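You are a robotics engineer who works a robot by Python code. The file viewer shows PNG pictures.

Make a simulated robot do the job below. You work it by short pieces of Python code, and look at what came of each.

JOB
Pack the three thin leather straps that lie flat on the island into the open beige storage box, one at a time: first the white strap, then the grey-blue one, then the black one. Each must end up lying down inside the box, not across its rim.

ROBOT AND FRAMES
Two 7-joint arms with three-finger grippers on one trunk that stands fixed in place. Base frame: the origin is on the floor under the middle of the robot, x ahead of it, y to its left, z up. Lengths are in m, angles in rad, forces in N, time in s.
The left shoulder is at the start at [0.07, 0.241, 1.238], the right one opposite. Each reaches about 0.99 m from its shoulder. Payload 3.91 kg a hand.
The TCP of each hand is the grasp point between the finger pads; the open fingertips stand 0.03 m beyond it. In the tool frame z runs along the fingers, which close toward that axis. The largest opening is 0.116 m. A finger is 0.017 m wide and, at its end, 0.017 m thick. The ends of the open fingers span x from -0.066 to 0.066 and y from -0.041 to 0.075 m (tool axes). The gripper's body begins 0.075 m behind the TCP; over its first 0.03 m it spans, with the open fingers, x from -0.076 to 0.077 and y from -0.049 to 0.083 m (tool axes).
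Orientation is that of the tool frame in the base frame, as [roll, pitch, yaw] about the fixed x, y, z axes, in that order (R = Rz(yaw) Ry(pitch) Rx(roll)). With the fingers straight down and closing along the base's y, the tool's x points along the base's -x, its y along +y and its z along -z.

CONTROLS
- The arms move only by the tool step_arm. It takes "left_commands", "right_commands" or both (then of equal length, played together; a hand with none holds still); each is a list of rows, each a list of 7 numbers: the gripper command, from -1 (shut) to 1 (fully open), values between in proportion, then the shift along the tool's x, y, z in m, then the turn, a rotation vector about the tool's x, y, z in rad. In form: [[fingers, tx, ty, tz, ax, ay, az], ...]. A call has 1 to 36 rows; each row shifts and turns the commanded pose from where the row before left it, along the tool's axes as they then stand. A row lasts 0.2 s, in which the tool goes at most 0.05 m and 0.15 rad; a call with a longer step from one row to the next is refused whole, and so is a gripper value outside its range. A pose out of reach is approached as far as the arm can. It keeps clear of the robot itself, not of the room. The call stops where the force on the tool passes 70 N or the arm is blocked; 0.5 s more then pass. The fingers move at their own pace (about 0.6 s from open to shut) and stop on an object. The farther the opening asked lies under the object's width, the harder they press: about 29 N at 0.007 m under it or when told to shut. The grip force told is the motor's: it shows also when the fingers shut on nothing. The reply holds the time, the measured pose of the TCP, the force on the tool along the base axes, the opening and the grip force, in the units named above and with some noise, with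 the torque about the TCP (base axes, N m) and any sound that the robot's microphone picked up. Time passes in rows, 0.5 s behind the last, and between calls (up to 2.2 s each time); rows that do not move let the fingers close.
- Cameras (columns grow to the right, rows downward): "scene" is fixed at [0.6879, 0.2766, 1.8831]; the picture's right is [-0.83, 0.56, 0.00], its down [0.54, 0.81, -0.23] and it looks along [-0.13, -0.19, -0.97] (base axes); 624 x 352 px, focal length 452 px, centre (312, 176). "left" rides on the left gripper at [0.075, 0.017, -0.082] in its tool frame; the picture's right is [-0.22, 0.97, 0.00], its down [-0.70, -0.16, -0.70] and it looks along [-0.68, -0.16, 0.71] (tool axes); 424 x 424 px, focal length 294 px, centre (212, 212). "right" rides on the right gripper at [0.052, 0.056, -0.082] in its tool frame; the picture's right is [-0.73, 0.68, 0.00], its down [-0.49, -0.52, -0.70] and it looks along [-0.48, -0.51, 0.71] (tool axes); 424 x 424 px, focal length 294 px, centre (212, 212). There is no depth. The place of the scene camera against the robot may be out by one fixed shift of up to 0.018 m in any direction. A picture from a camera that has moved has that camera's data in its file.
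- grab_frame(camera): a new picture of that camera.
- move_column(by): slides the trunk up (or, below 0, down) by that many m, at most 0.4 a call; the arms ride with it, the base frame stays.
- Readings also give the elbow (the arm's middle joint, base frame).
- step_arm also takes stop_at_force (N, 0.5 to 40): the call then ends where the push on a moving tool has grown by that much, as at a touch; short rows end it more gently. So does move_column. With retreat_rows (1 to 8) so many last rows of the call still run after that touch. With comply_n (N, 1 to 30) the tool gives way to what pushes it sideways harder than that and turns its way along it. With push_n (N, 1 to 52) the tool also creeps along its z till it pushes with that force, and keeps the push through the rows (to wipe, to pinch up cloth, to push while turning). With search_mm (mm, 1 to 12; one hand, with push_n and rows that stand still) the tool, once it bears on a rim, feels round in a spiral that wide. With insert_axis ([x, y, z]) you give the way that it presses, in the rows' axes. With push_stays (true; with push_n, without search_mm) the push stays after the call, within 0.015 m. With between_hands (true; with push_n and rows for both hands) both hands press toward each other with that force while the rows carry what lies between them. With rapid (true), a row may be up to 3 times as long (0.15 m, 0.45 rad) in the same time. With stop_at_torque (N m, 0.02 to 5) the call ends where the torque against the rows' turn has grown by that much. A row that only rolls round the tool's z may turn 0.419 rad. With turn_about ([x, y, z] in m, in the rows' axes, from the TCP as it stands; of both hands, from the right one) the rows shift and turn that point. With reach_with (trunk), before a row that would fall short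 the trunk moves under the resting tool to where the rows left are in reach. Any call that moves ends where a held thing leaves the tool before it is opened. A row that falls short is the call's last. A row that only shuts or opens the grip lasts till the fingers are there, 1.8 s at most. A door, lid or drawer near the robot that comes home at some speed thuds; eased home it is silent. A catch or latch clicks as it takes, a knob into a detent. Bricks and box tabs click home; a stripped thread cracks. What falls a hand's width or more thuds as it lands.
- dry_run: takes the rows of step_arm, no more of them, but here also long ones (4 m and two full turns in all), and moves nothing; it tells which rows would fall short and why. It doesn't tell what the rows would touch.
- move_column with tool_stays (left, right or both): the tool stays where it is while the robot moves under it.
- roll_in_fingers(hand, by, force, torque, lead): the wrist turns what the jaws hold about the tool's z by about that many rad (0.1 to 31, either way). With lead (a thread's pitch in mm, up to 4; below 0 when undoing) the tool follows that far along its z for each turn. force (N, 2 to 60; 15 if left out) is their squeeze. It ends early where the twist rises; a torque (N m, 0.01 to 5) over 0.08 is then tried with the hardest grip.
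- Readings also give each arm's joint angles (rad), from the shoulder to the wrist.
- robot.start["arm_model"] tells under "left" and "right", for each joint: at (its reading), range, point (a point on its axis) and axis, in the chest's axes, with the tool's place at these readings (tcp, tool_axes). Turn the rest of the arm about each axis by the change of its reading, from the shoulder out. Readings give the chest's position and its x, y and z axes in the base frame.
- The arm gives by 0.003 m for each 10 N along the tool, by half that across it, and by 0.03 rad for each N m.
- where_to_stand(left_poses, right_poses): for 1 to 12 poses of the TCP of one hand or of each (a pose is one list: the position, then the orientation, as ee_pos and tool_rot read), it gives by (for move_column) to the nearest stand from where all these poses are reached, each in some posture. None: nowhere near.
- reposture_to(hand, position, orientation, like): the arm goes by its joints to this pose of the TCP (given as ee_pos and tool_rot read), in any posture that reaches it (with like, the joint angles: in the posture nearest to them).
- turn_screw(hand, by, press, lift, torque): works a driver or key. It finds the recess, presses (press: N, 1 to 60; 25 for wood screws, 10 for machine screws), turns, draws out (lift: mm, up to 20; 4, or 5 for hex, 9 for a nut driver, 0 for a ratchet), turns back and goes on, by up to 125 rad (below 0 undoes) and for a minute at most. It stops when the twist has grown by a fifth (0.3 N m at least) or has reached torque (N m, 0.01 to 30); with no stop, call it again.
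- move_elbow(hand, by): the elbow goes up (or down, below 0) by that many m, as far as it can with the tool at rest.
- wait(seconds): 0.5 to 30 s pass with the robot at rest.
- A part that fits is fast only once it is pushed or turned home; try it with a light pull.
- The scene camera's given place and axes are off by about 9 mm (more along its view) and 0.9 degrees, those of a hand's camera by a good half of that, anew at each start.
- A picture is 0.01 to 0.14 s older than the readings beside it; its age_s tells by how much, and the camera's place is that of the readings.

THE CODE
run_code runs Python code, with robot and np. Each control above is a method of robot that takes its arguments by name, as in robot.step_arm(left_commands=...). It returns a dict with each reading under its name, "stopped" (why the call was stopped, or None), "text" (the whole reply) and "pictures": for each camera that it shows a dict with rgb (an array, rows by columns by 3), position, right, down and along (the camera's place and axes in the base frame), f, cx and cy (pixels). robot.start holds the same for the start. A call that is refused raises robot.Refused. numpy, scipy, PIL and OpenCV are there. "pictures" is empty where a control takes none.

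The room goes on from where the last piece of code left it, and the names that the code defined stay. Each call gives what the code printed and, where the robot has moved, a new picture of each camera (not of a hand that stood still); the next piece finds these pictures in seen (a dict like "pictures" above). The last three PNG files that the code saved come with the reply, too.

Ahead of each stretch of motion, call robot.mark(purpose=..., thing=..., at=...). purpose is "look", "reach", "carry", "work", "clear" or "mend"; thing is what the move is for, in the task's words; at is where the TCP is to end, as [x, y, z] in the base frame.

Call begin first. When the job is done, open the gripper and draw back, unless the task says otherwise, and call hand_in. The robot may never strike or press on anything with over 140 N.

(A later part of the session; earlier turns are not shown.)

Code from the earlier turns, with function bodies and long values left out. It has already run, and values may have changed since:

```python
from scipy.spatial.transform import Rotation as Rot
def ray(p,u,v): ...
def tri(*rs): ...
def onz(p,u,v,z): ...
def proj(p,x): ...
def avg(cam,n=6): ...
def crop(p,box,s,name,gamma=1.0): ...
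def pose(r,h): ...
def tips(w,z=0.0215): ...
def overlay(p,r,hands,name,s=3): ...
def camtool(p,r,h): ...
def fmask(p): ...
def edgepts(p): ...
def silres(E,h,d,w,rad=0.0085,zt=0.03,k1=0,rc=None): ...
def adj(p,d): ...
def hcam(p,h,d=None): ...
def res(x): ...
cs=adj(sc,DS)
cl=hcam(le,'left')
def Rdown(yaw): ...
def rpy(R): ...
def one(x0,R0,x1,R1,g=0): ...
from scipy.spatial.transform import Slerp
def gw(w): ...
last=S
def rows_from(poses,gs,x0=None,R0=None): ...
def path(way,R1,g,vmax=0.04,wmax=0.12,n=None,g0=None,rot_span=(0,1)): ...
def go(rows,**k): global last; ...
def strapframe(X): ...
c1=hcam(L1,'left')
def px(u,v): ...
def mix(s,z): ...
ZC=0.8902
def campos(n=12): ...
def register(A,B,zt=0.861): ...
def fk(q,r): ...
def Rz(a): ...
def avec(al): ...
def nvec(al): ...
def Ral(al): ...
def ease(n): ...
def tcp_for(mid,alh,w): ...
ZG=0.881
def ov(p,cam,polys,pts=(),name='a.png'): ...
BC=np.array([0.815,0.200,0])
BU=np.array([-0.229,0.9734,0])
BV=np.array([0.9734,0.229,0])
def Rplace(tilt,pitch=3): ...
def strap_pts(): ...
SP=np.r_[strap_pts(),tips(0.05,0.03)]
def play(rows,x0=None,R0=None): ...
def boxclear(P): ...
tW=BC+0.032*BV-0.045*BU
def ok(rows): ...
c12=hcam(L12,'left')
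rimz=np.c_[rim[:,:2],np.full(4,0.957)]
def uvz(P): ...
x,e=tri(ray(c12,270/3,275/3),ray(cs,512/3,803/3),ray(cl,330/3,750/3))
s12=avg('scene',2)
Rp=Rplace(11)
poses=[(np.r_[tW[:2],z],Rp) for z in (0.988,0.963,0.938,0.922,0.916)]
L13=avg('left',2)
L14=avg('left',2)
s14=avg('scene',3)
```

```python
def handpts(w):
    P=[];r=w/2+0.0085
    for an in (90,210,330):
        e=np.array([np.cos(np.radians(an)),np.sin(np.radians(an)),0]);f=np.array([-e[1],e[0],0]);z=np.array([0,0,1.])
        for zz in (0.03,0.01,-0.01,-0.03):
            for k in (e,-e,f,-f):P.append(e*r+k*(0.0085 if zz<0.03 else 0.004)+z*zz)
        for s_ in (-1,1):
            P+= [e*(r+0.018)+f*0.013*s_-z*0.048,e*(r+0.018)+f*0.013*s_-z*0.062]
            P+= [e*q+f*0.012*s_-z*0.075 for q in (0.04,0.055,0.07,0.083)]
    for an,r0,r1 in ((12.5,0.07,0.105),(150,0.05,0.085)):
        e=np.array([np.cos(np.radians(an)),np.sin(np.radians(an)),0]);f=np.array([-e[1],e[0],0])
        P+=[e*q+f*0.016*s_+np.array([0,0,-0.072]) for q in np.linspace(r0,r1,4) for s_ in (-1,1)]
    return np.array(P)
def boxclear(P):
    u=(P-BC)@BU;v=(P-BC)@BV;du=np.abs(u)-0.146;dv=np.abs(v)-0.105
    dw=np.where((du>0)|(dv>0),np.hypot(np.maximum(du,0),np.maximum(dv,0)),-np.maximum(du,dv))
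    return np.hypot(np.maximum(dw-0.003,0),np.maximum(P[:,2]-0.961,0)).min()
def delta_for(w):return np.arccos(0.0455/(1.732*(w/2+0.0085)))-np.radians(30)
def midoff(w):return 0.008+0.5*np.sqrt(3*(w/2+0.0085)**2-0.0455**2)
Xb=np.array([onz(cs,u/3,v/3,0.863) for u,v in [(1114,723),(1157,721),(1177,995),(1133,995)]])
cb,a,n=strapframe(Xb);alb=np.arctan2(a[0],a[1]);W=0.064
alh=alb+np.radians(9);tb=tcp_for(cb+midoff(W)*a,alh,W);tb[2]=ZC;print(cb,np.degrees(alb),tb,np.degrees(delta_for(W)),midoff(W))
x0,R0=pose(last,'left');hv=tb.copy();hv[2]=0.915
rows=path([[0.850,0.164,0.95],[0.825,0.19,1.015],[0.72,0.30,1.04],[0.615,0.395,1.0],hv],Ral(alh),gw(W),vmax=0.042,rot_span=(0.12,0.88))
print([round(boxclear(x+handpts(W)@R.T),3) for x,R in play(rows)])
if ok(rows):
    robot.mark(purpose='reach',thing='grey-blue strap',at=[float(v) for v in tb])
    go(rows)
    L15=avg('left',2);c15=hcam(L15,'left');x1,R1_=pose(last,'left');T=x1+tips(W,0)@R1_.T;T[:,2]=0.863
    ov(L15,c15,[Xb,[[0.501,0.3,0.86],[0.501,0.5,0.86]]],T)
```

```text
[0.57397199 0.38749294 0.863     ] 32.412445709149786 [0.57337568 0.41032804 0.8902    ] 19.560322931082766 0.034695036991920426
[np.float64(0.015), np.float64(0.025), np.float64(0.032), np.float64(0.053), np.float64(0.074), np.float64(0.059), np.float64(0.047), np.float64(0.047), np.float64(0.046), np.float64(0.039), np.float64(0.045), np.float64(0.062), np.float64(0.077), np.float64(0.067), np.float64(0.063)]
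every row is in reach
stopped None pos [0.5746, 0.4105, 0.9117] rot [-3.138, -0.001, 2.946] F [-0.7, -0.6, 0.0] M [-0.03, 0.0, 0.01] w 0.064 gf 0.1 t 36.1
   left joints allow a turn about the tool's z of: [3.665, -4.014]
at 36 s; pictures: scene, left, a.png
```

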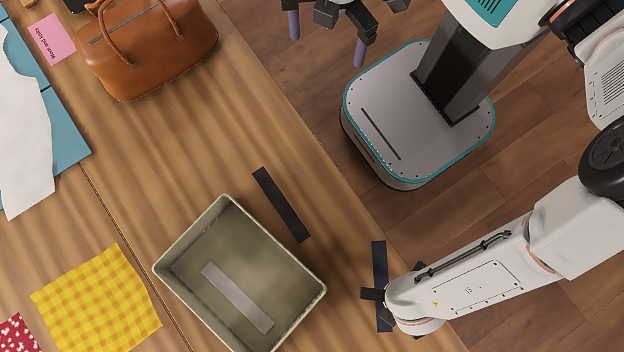

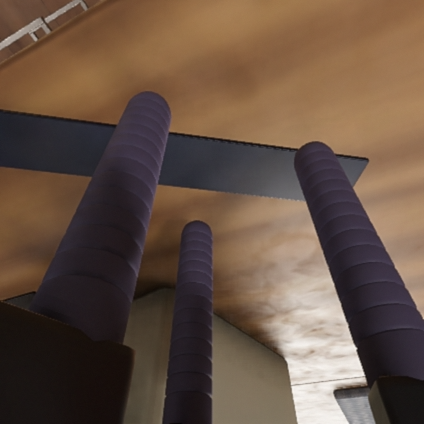

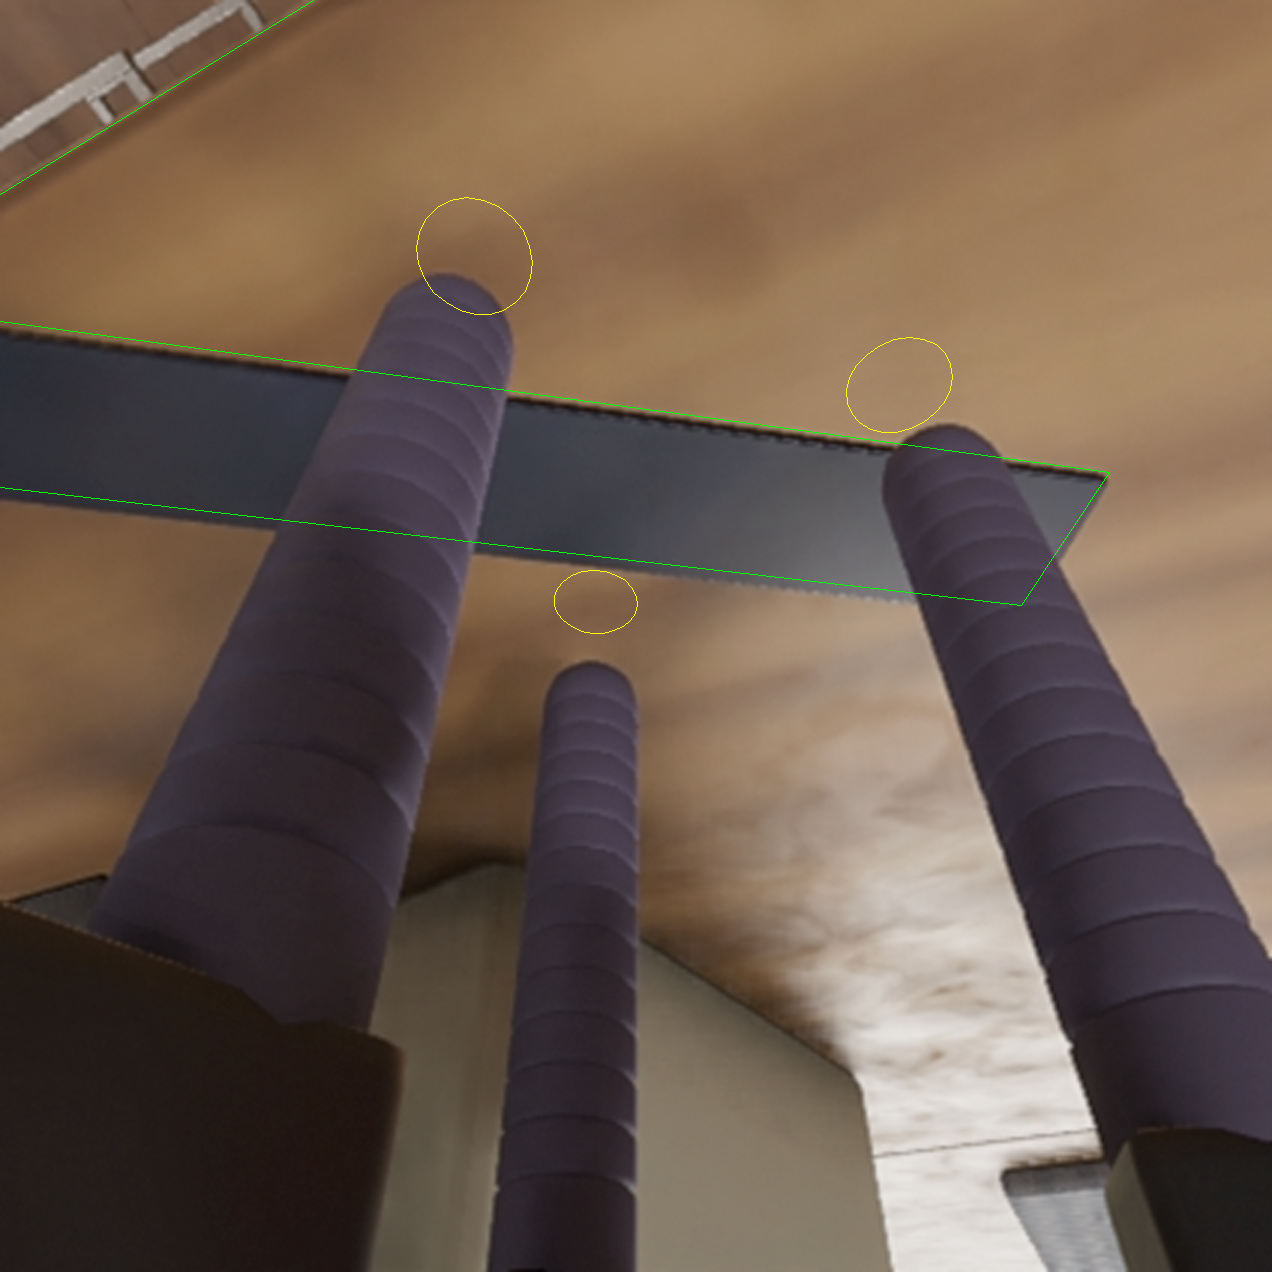

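```python
print([onz(c15,u/3,v/3,0.863).round(4) for u,v in ((1107,480),(0,337),(0,498),(900,602))])
x1,R1_=pose(last,'left');t=x1+0.001*n
poses=[(np.r_[t[:2],z],Ral(alh)) for z in (0.902,0.896,0.893,0.8905,0.888,0.886,0.884)]
go(rows_from(poses,[gw(W)]*len(poses)),stop_at_force=4)
L16=avg('left',2);c16=hcam(L16,'left');x1,R1_=pose(last,'left');T=x1+tips(W,0)@R1_.T;T[:,2]=0.863
ov(L16,c16,[Xb,[[0.501,0.3,0.86],[0.501,0.5,0.86]]],T)
```

```text
[array([0.6155, 0.48  , 0.863 ]), array([0.516 , 0.3223, 0.863 ]), array([0.5378, 0.2955, 0.863 ]), array([0.6297, 0.44  , 0.863 ])]
stopped stopped in row 7 (left hand): the force on the tool changed by as much as was asked; the commanded pose now lies on the row's line, as far along as the tool got pos [0.5742, 0.4109, 0.8908] rot [-3.14, 0.001, 2.941] F [0.0, -1.1, 1.5] M [0.01, -0.01, -0.03] w 0.064 gf 0.0 t 38.2
   left joints allow a turn about the tool's z of: [3.665, -4.014]
   stopped in row 7 (left hand): the force on the tool changed by as much as was asked; the commanded pose now lies on the row's line, as far along as the tool got
at 38 s; pictures: scene, left, a.png
```

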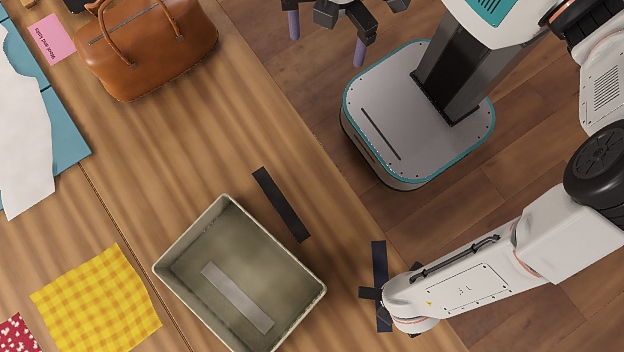

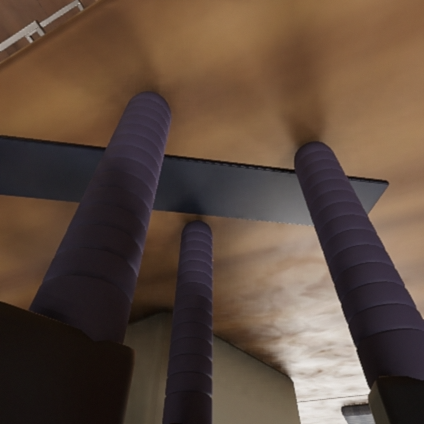

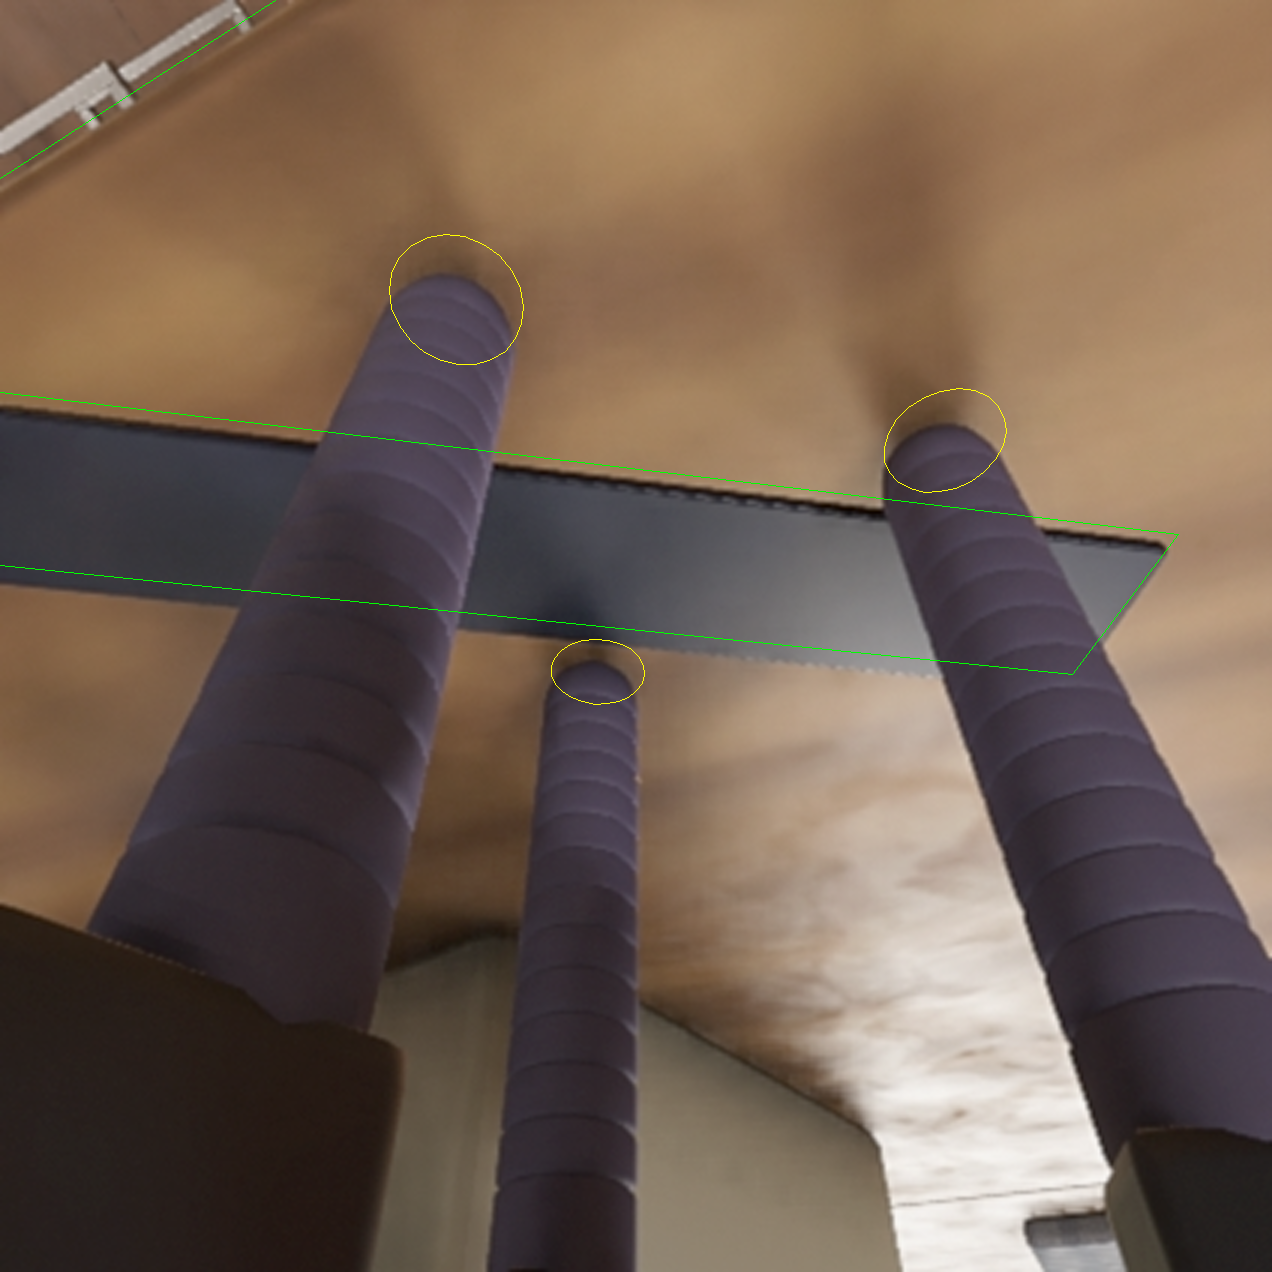

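```python
def sweep(c0,al0,alh0,W,xB,N,shape=1.0,z=0.8895,al1=np.radians(60.5),lead=0.2):
    dl=delta_for(W);mo=midoff(W);ss=np.linspace(0,1,201);cc=c0.copy();C=[];A=[];H=[]
    for i,s_ in enumerate(ss):
        f_=max(0,(s_-lead/2)/(1-lead/2));al=al0+(al1-al0)*max(0,(s_-lead)/(1-lead))**shape
        xn=c0[0]+(xB-c0[0])*f_;cc=cc+np.array([1,-np.tan(al),0])*(xn-cc[0])
        ah=al+(alh0-al0)+(dl-(alh0-al0))*min(1,s_/lead)
        C.append(cc.copy());A.append(al);H.append(ah)
    out=[]
    for s_ in np.r_[0,ease(N)]:
        i=int(round(s_*200));p_=tcp_for(C[i]+mo*avec(A[i]),H[i],W);p_[2]=z;out.append((p_,Ral(H[i])))
    return out,C[-1]
cb2=cb+np.array([0.0017,-0.001,0])
ps,cend=sweep(cb2,alb,alh,W,0.5305,12);print(ps[0][0],ps[-1][0],cend)
x1,R1_=pose(last,'left');xs=np.array([0.5745,0.4105,0.8903])
rows=rows_from(ps[1:],[gw(W)]*12,xs,R1_)
if ok(rows):
    robot.mark(purpose='work',thing='grey-blue strap',at=[float(v) for v in ps[-1][0]])
    go(rows)
    L17=avg('left',2);c17=hcam(L17,'left');x1,R1_=pose(last,'left')
    def rect(c,al):return np.array([c+avec(al)*p+nvec(al)*q for p,q in ((-.1,.0163),(-.1,-.0163),(.1,-.0163),(.1,.0163))])
    ov(L17,c17,[rect(cend,np.radians(60.5)),[[0.501,0.3,0.86],[0.501,0.5,0.86]]])
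```

```text
[0.57507568 0.40932804 0.8895    ] [0.54167588 0.45800573 0.8895    ] [0.5305     0.43397553 0.863     ]
every row is in reach
stopped None pos [0.5418, 0.4584, 0.8906] rot [3.14, 0.003, 2.268] F [0.5, -0.6, 2.5] M [-0.02, 0.08, 0.07] w 0.0643 gf 0.5 t 40.8
   left joints allow a turn about the tool's z of: [2.967, -4.712]
at 41 s; pictures: scene, left, a.png
```

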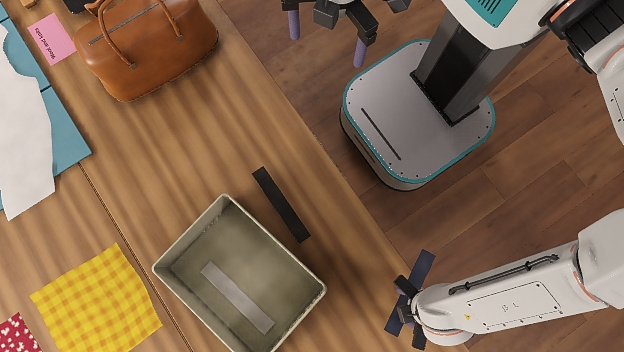

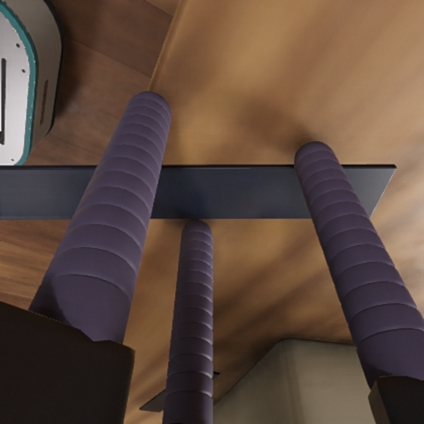

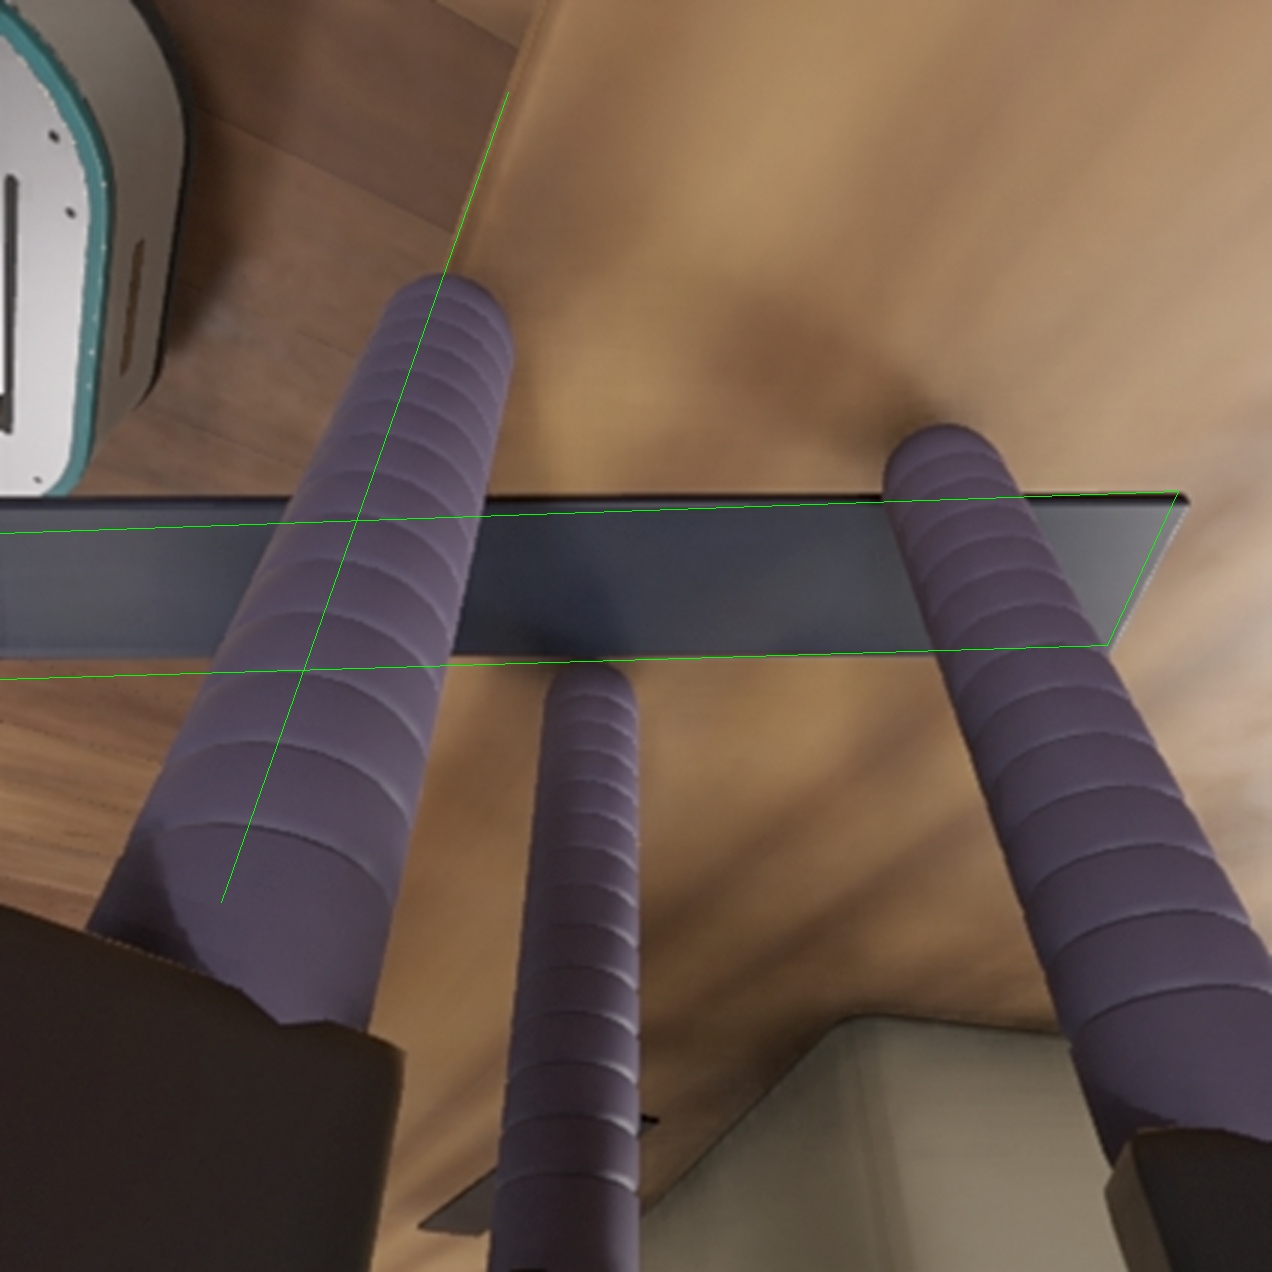

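```python
Q=np.array([onz(c17,u/3,v/3,0.863) for u,v in ((0,657),(0,506),(1188,504),(1112,654))]);print(Q.round(4))
a=(Q[2]-Q[1])/np.linalg.norm(Q[2]-Q[1])+(Q[3]-Q[0])/np.linalg.norm(Q[3]-Q[0]);al=np.arctan2(a[0],a[1]);a=avec(al);n=nvec(al)
far=(Q[2]+Q[3])/2;end=far-0.2*a;print(np.degrees(al),far,far-0.1*a,end)
s17=avg('scene',3);crop(s17,(370,235,460,352),10,'b.png',0.7)
t=end+0.037*a-0.0083*n;t[2]=ZG;print(t,(t+tips(0.057,0)@Ral(al).T).round(4))
print([proj(cs,q).round(1) for q in rect(far-0.1*a,al)])
print([onz(c17,u/3,v/3,0.86).round(4) for u,v in ((545,0),(455,235))])
```

```text
[[0.452  0.3774 0.863 ]
 [0.4519 0.4141 0.863 ]
 [0.6127 0.4965 0.863 ]
 [0.6279 0.468  0.863 ]]
62.82482140255654 [0.62029704 0.48221983 0.863     ] [0.53133561 0.43654857 0.863     ] [0.44237418 0.39087731 0.863     ]
[0.47149919 0.41515947 0.881     ] [[0.4916 0.4463 0.881 ]
 [0.4345 0.417  0.881 ]
 [0.4884 0.3822 0.881 ]]
[array([422.4, 249.2]), array([435.4, 256. ]), array([397.2, 337.8]), array([383.8, 330.4])]
[array([0.5013, 0.5097, 0.86  ]), array([0.5006, 0.4825, 0.86  ])]
at 41 s; pictures: b.png
```

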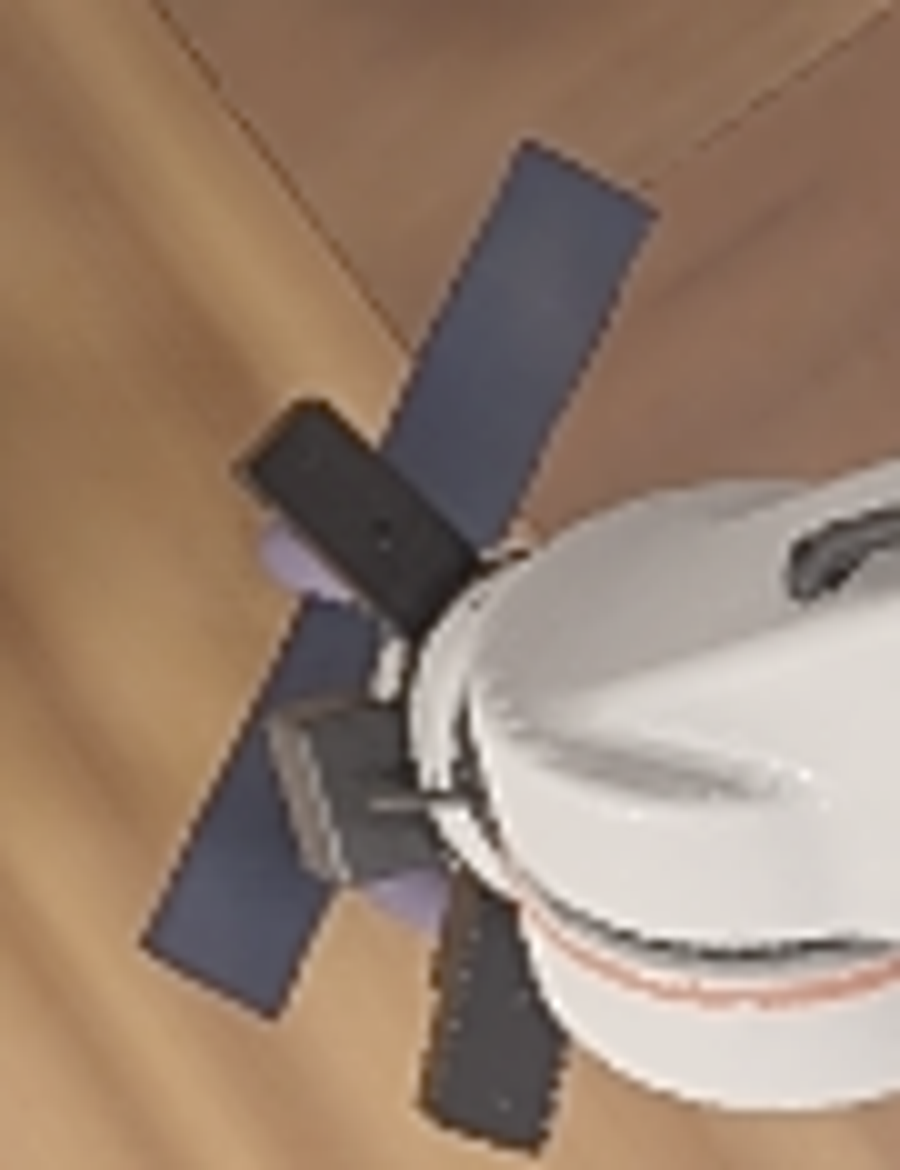

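```python
def hop(t,al,W):
    x0,R0=pose(last,'left');x0[2]=0.8895;Rg=Ral(al);sl=Slerp([0,1],Rot.from_matrix([R0,Rg]))
    seq=((0.02,0.15,0.897),(0.16,0.38,0.902),(0.42,0.62,0.903),(0.70,0.85,0.903),(0.92,1,0.901),(1,1,0.897))
    poses=[(np.r_[(x0+(t-x0)*s_)[:2],z],sl(r_).as_matrix()) for s_,r_,z in seq]
    return go(rows_from(poses,[gw(W)]*2+[gw(0.057)]*4,x0,R0))
t=end+0.0358*a-0.0083*n;t[2]=ZG;Xs=rect(far-0.1*a,al)
robot.mark(purpose='reach',thing='grey-blue strap',at=[float(v) for v in t])
hop(t,al,W);print(t)
L18=avg('left',2);c18=hcam(L18,'left');x1,R1_=pose(last,'left');T=x1+tips(0.057,0)@R1_.T;T[:,2]=0.863;print(T)
ov(L18,c18,[Xs,[[0.501,0.3,0.86],[0.501,0.5,0.86]]],T)
```

```text
stopped None pos [0.4708, 0.4135, 0.897] rot [3.138, 0.0, 2.567] F [0.6, 0.1, 0.7] M [0.01, 0.04, -0.04] w 0.0572 gf 0.0 t 42.4
   left joints allow a turn about the tool's z of: [3.316, -4.712]
[0.47043165 0.41461142 0.881     ]
[[0.49090911 0.44455811 0.863     ]
 [0.43384895 0.41538555 0.863     ]
 [0.48764194 0.38055635 0.863     ]]
at 42 s; pictures: scene, left, a.png
```

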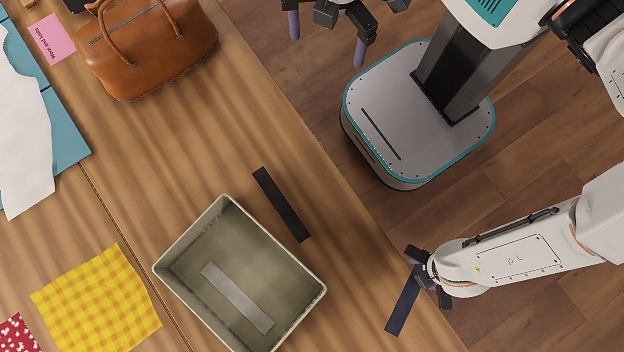

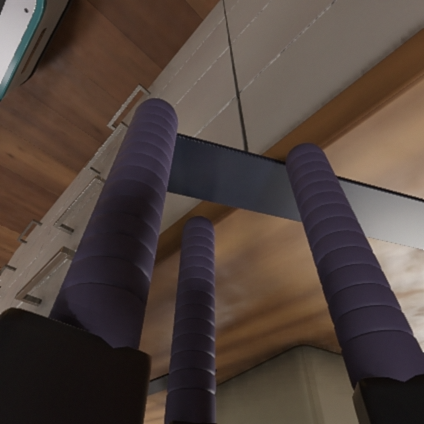

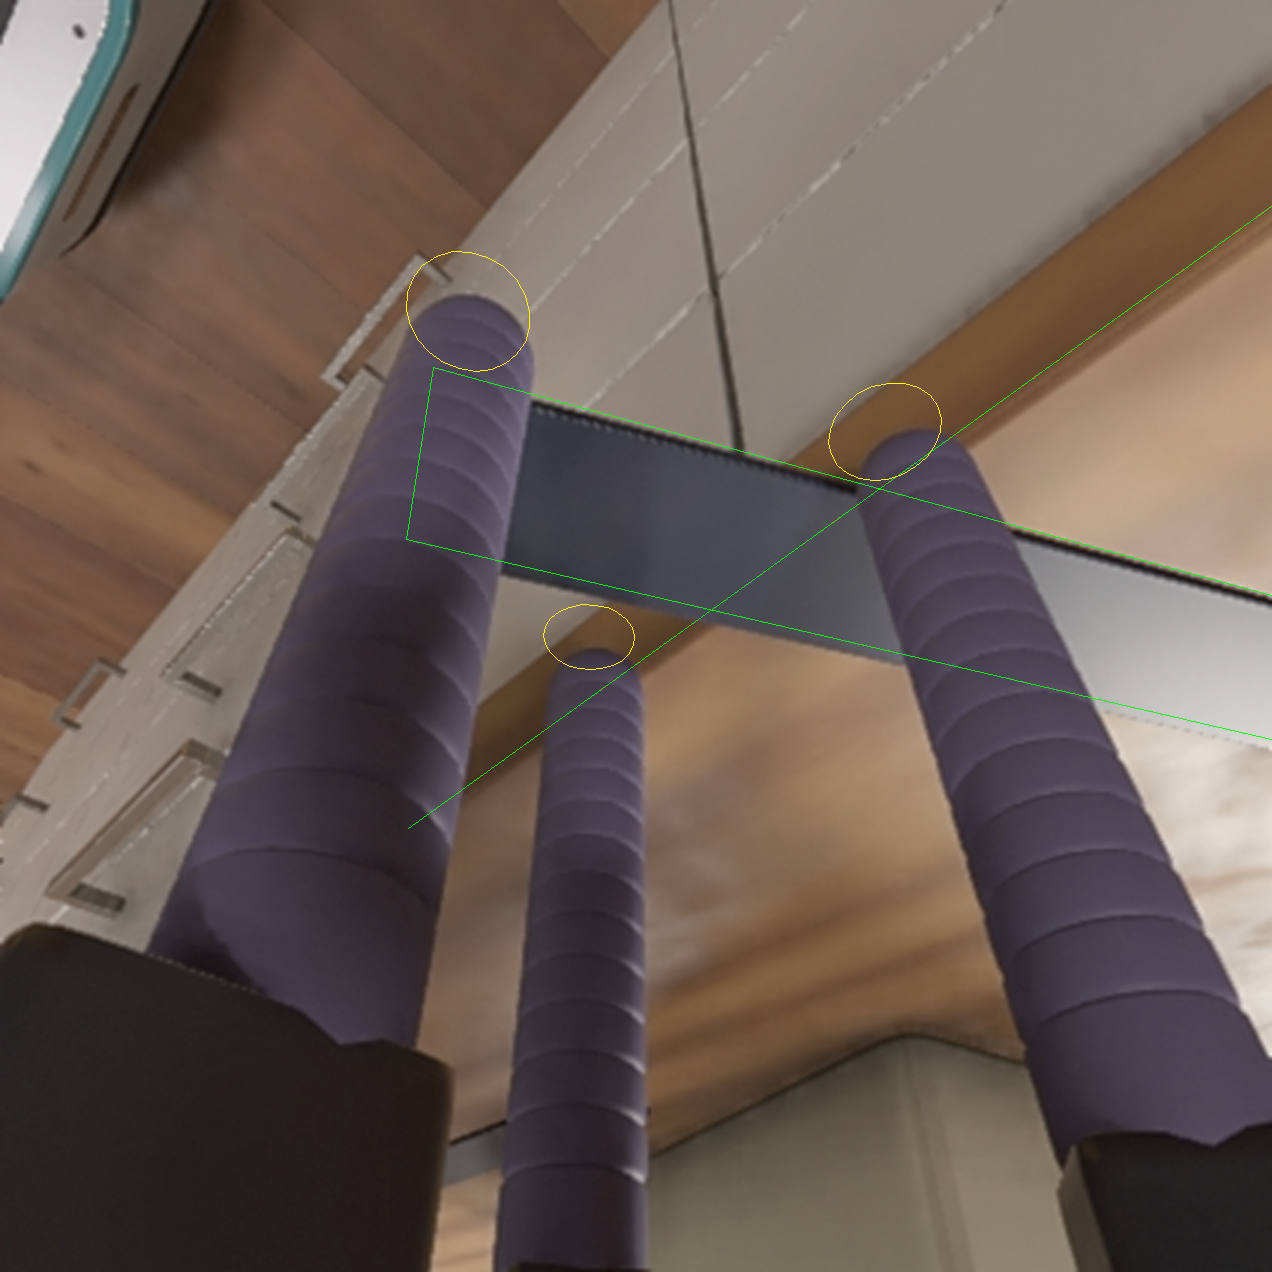

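```python
r=go([[gw(0.057),0,0,0.004,0,0,0]]*4,stop_at_force=6)
if r['stopped'] is None:go([[gw(0.041),0,0,0,0,0,0]])
L19=avg('left',2);crop(L19,(0,0,424,424),3,'a.png',0.8)
```

```text
stopped None pos [0.4718, 0.414, 0.8832] rot [3.138, 0.0, 2.567] F [-2.1, 0.7, 2.2] M [0.1, -0.02, 0.07] w 0.0572 gf 0.0 t 43.5
   left joints allow a turn about the tool's z of: [3.316, -4.712]
stopped None pos [0.4718, 0.4144, 0.8828] rot [3.14, 0.0, 2.567] F [-0.3, -0.9, 0.9] M [0.03, -0.02, 0.0] w 0.0489 gf 23.3 t 44.4
   left joints allow a turn about the tool's z of: [3.316, -4.712]
at 44 s; pictures: scene, left, a.png
```

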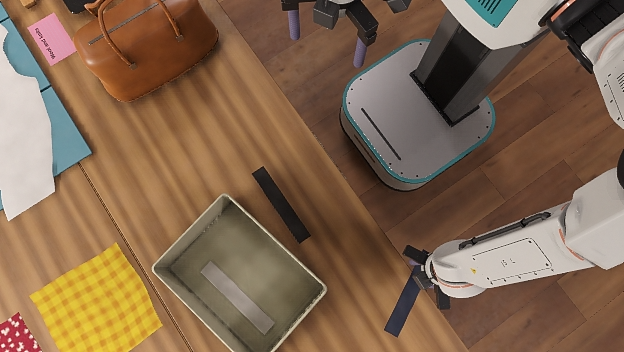

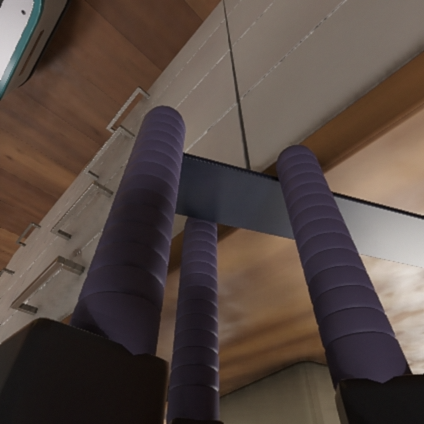

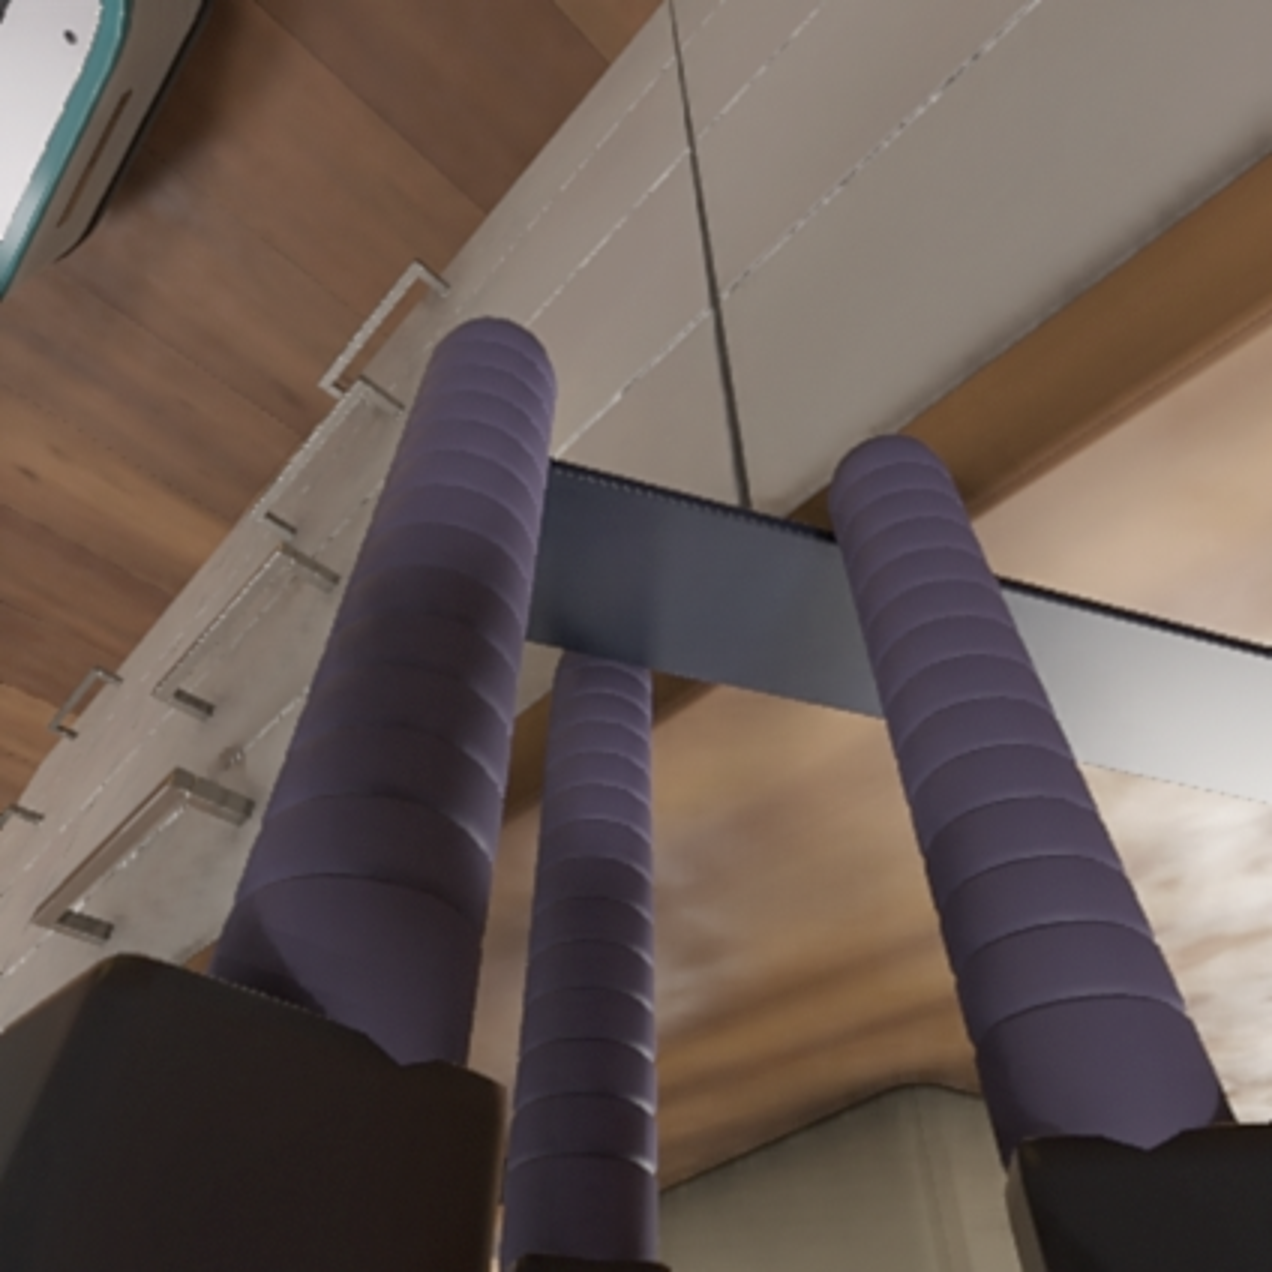

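```python
s19=avg('scene',3);crop(s19,(140,180,340,352),7,'b.png',0.8)
print([uvz(onz(cs,u,v,0.8675)) for u,v in ((200,271),(210.5,260.5),(274.5,323),(265,334.5))])
tB=BC-0.010*BV-0.045*BU;tB[2]=0.899
x1,R1_=pose(last,'left')
for tilt in (0,2,4):
    print(tilt,robot.dry_run(left_commands=[one(x1,R1_,[0.6,0.3,1.02],Rplace(0),gw(0.041)),one(np.array([0.6,0.3,1.02]),Rplace(0),tB,Rplace(tilt),gw(0.041))])['text'])
```

```text
[array([-0.0858,  0.0577,  0.8675]), array([-0.0847,  0.0255,  0.8675]), array([0.1142, 0.0276, 0.8675]), array([0.1152, 0.059 , 0.8675])]
0 every row is in reach
2 every row is in reach
4 every row is in reach
at 44 s; pictures: scene, b.png
```

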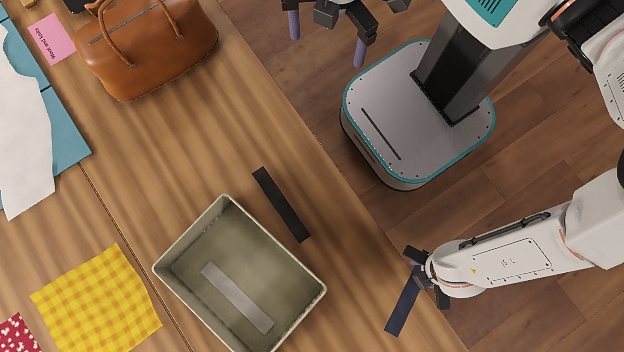

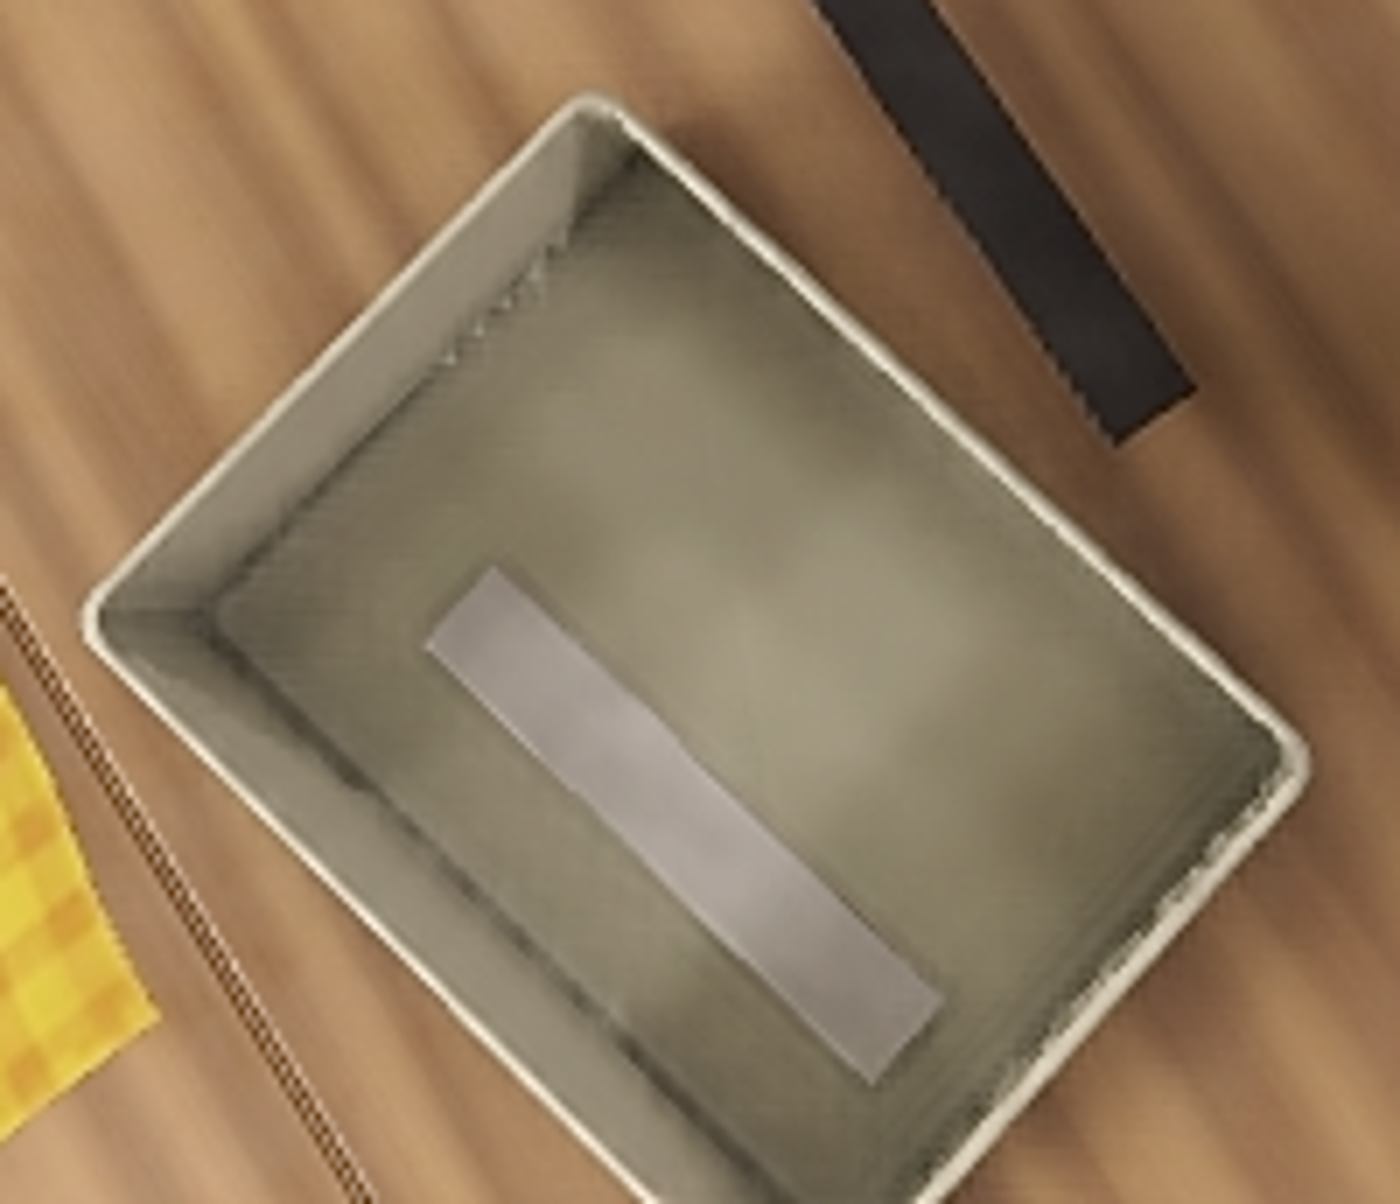

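```python
tB=BC-0.0075*BV-0.046*BU;tB[2]=0.8995;Rp=Rplace(3)
h1=tB.copy();h1[2]=0.975;h2=tB.copy();h2[2]=0.918
rows=path([[0.472,0.414,0.915],[0.53,0.375,0.995],[0.66,0.27,1.04],[0.785,0.175,1.028],h1,h2],Rp,gw(0.041),vmax=0.038,rot_span=(0.06,0.74))
print([(round(boxclear(x+SP@R.T),3),round(boxclear(x+handpts(0.05)@R.T),3)) for x,R in play(rows)]);print(boxclear(tB+handpts(0.064)@Rp.T))
if ok(rows):
    robot.mark(purpose='carry',thing='grey-blue strap',at=[float(v) for v in tB])
    go(rows)
    L20=avg('left',2);crop(L20,(0,0,424,424),3,'a.png',0.7)
    s20=avg('scene',2);crop(s20,(140,180,340,352),7,'b.png',0.8)
```

```text
[(np.float64(0.153), np.float64(0.142)), (np.float64(0.152), np.float64(0.144)), (np.float64(0.154), np.float64(0.144)), (np.float64(0.141), np.float64(0.141)), (np.float64(0.121), np.float64(0.122)), (np.float64(0.098), np.float64(0.094)), (np.float64(0.073), np.float64(0.07)), (np.float64(0.059), np.float64(0.056)), (np.float64(0.051), np.float64(0.05)), (np.float64(0.051), np.float64(0.05)), (np.float64(0.048), np.float64(0.047)), (np.float64(0.045), np.float64(0.045)), (np.float64(0.046), np.float64(0.045)), (np.float64(0.04), np.float64(0.054)), (np.float64(0.028), np.float64(0.065)), (np.float64(0.025), np.float64(0.065)), (np.float64(0.027), np.float64(0.06)), (np.float64(0.027), np.float64(0.036)), (np.float64(0.027), np.float64(0.025))]
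0.006061809687395003
every row is in reach
stopped None pos [0.8171, 0.1537, 0.9146] rot [-3.077, 0.018, -2.388] F [0.7, -0.7, 0.1] M [-0.02, -0.01, 0.01] w 0.0489 gf 23.5 t 49.3
   left joints allow a turn about the tool's z of: [4.538, -1.92]
at 49 s; pictures: scene, left, a.png, b.png
```

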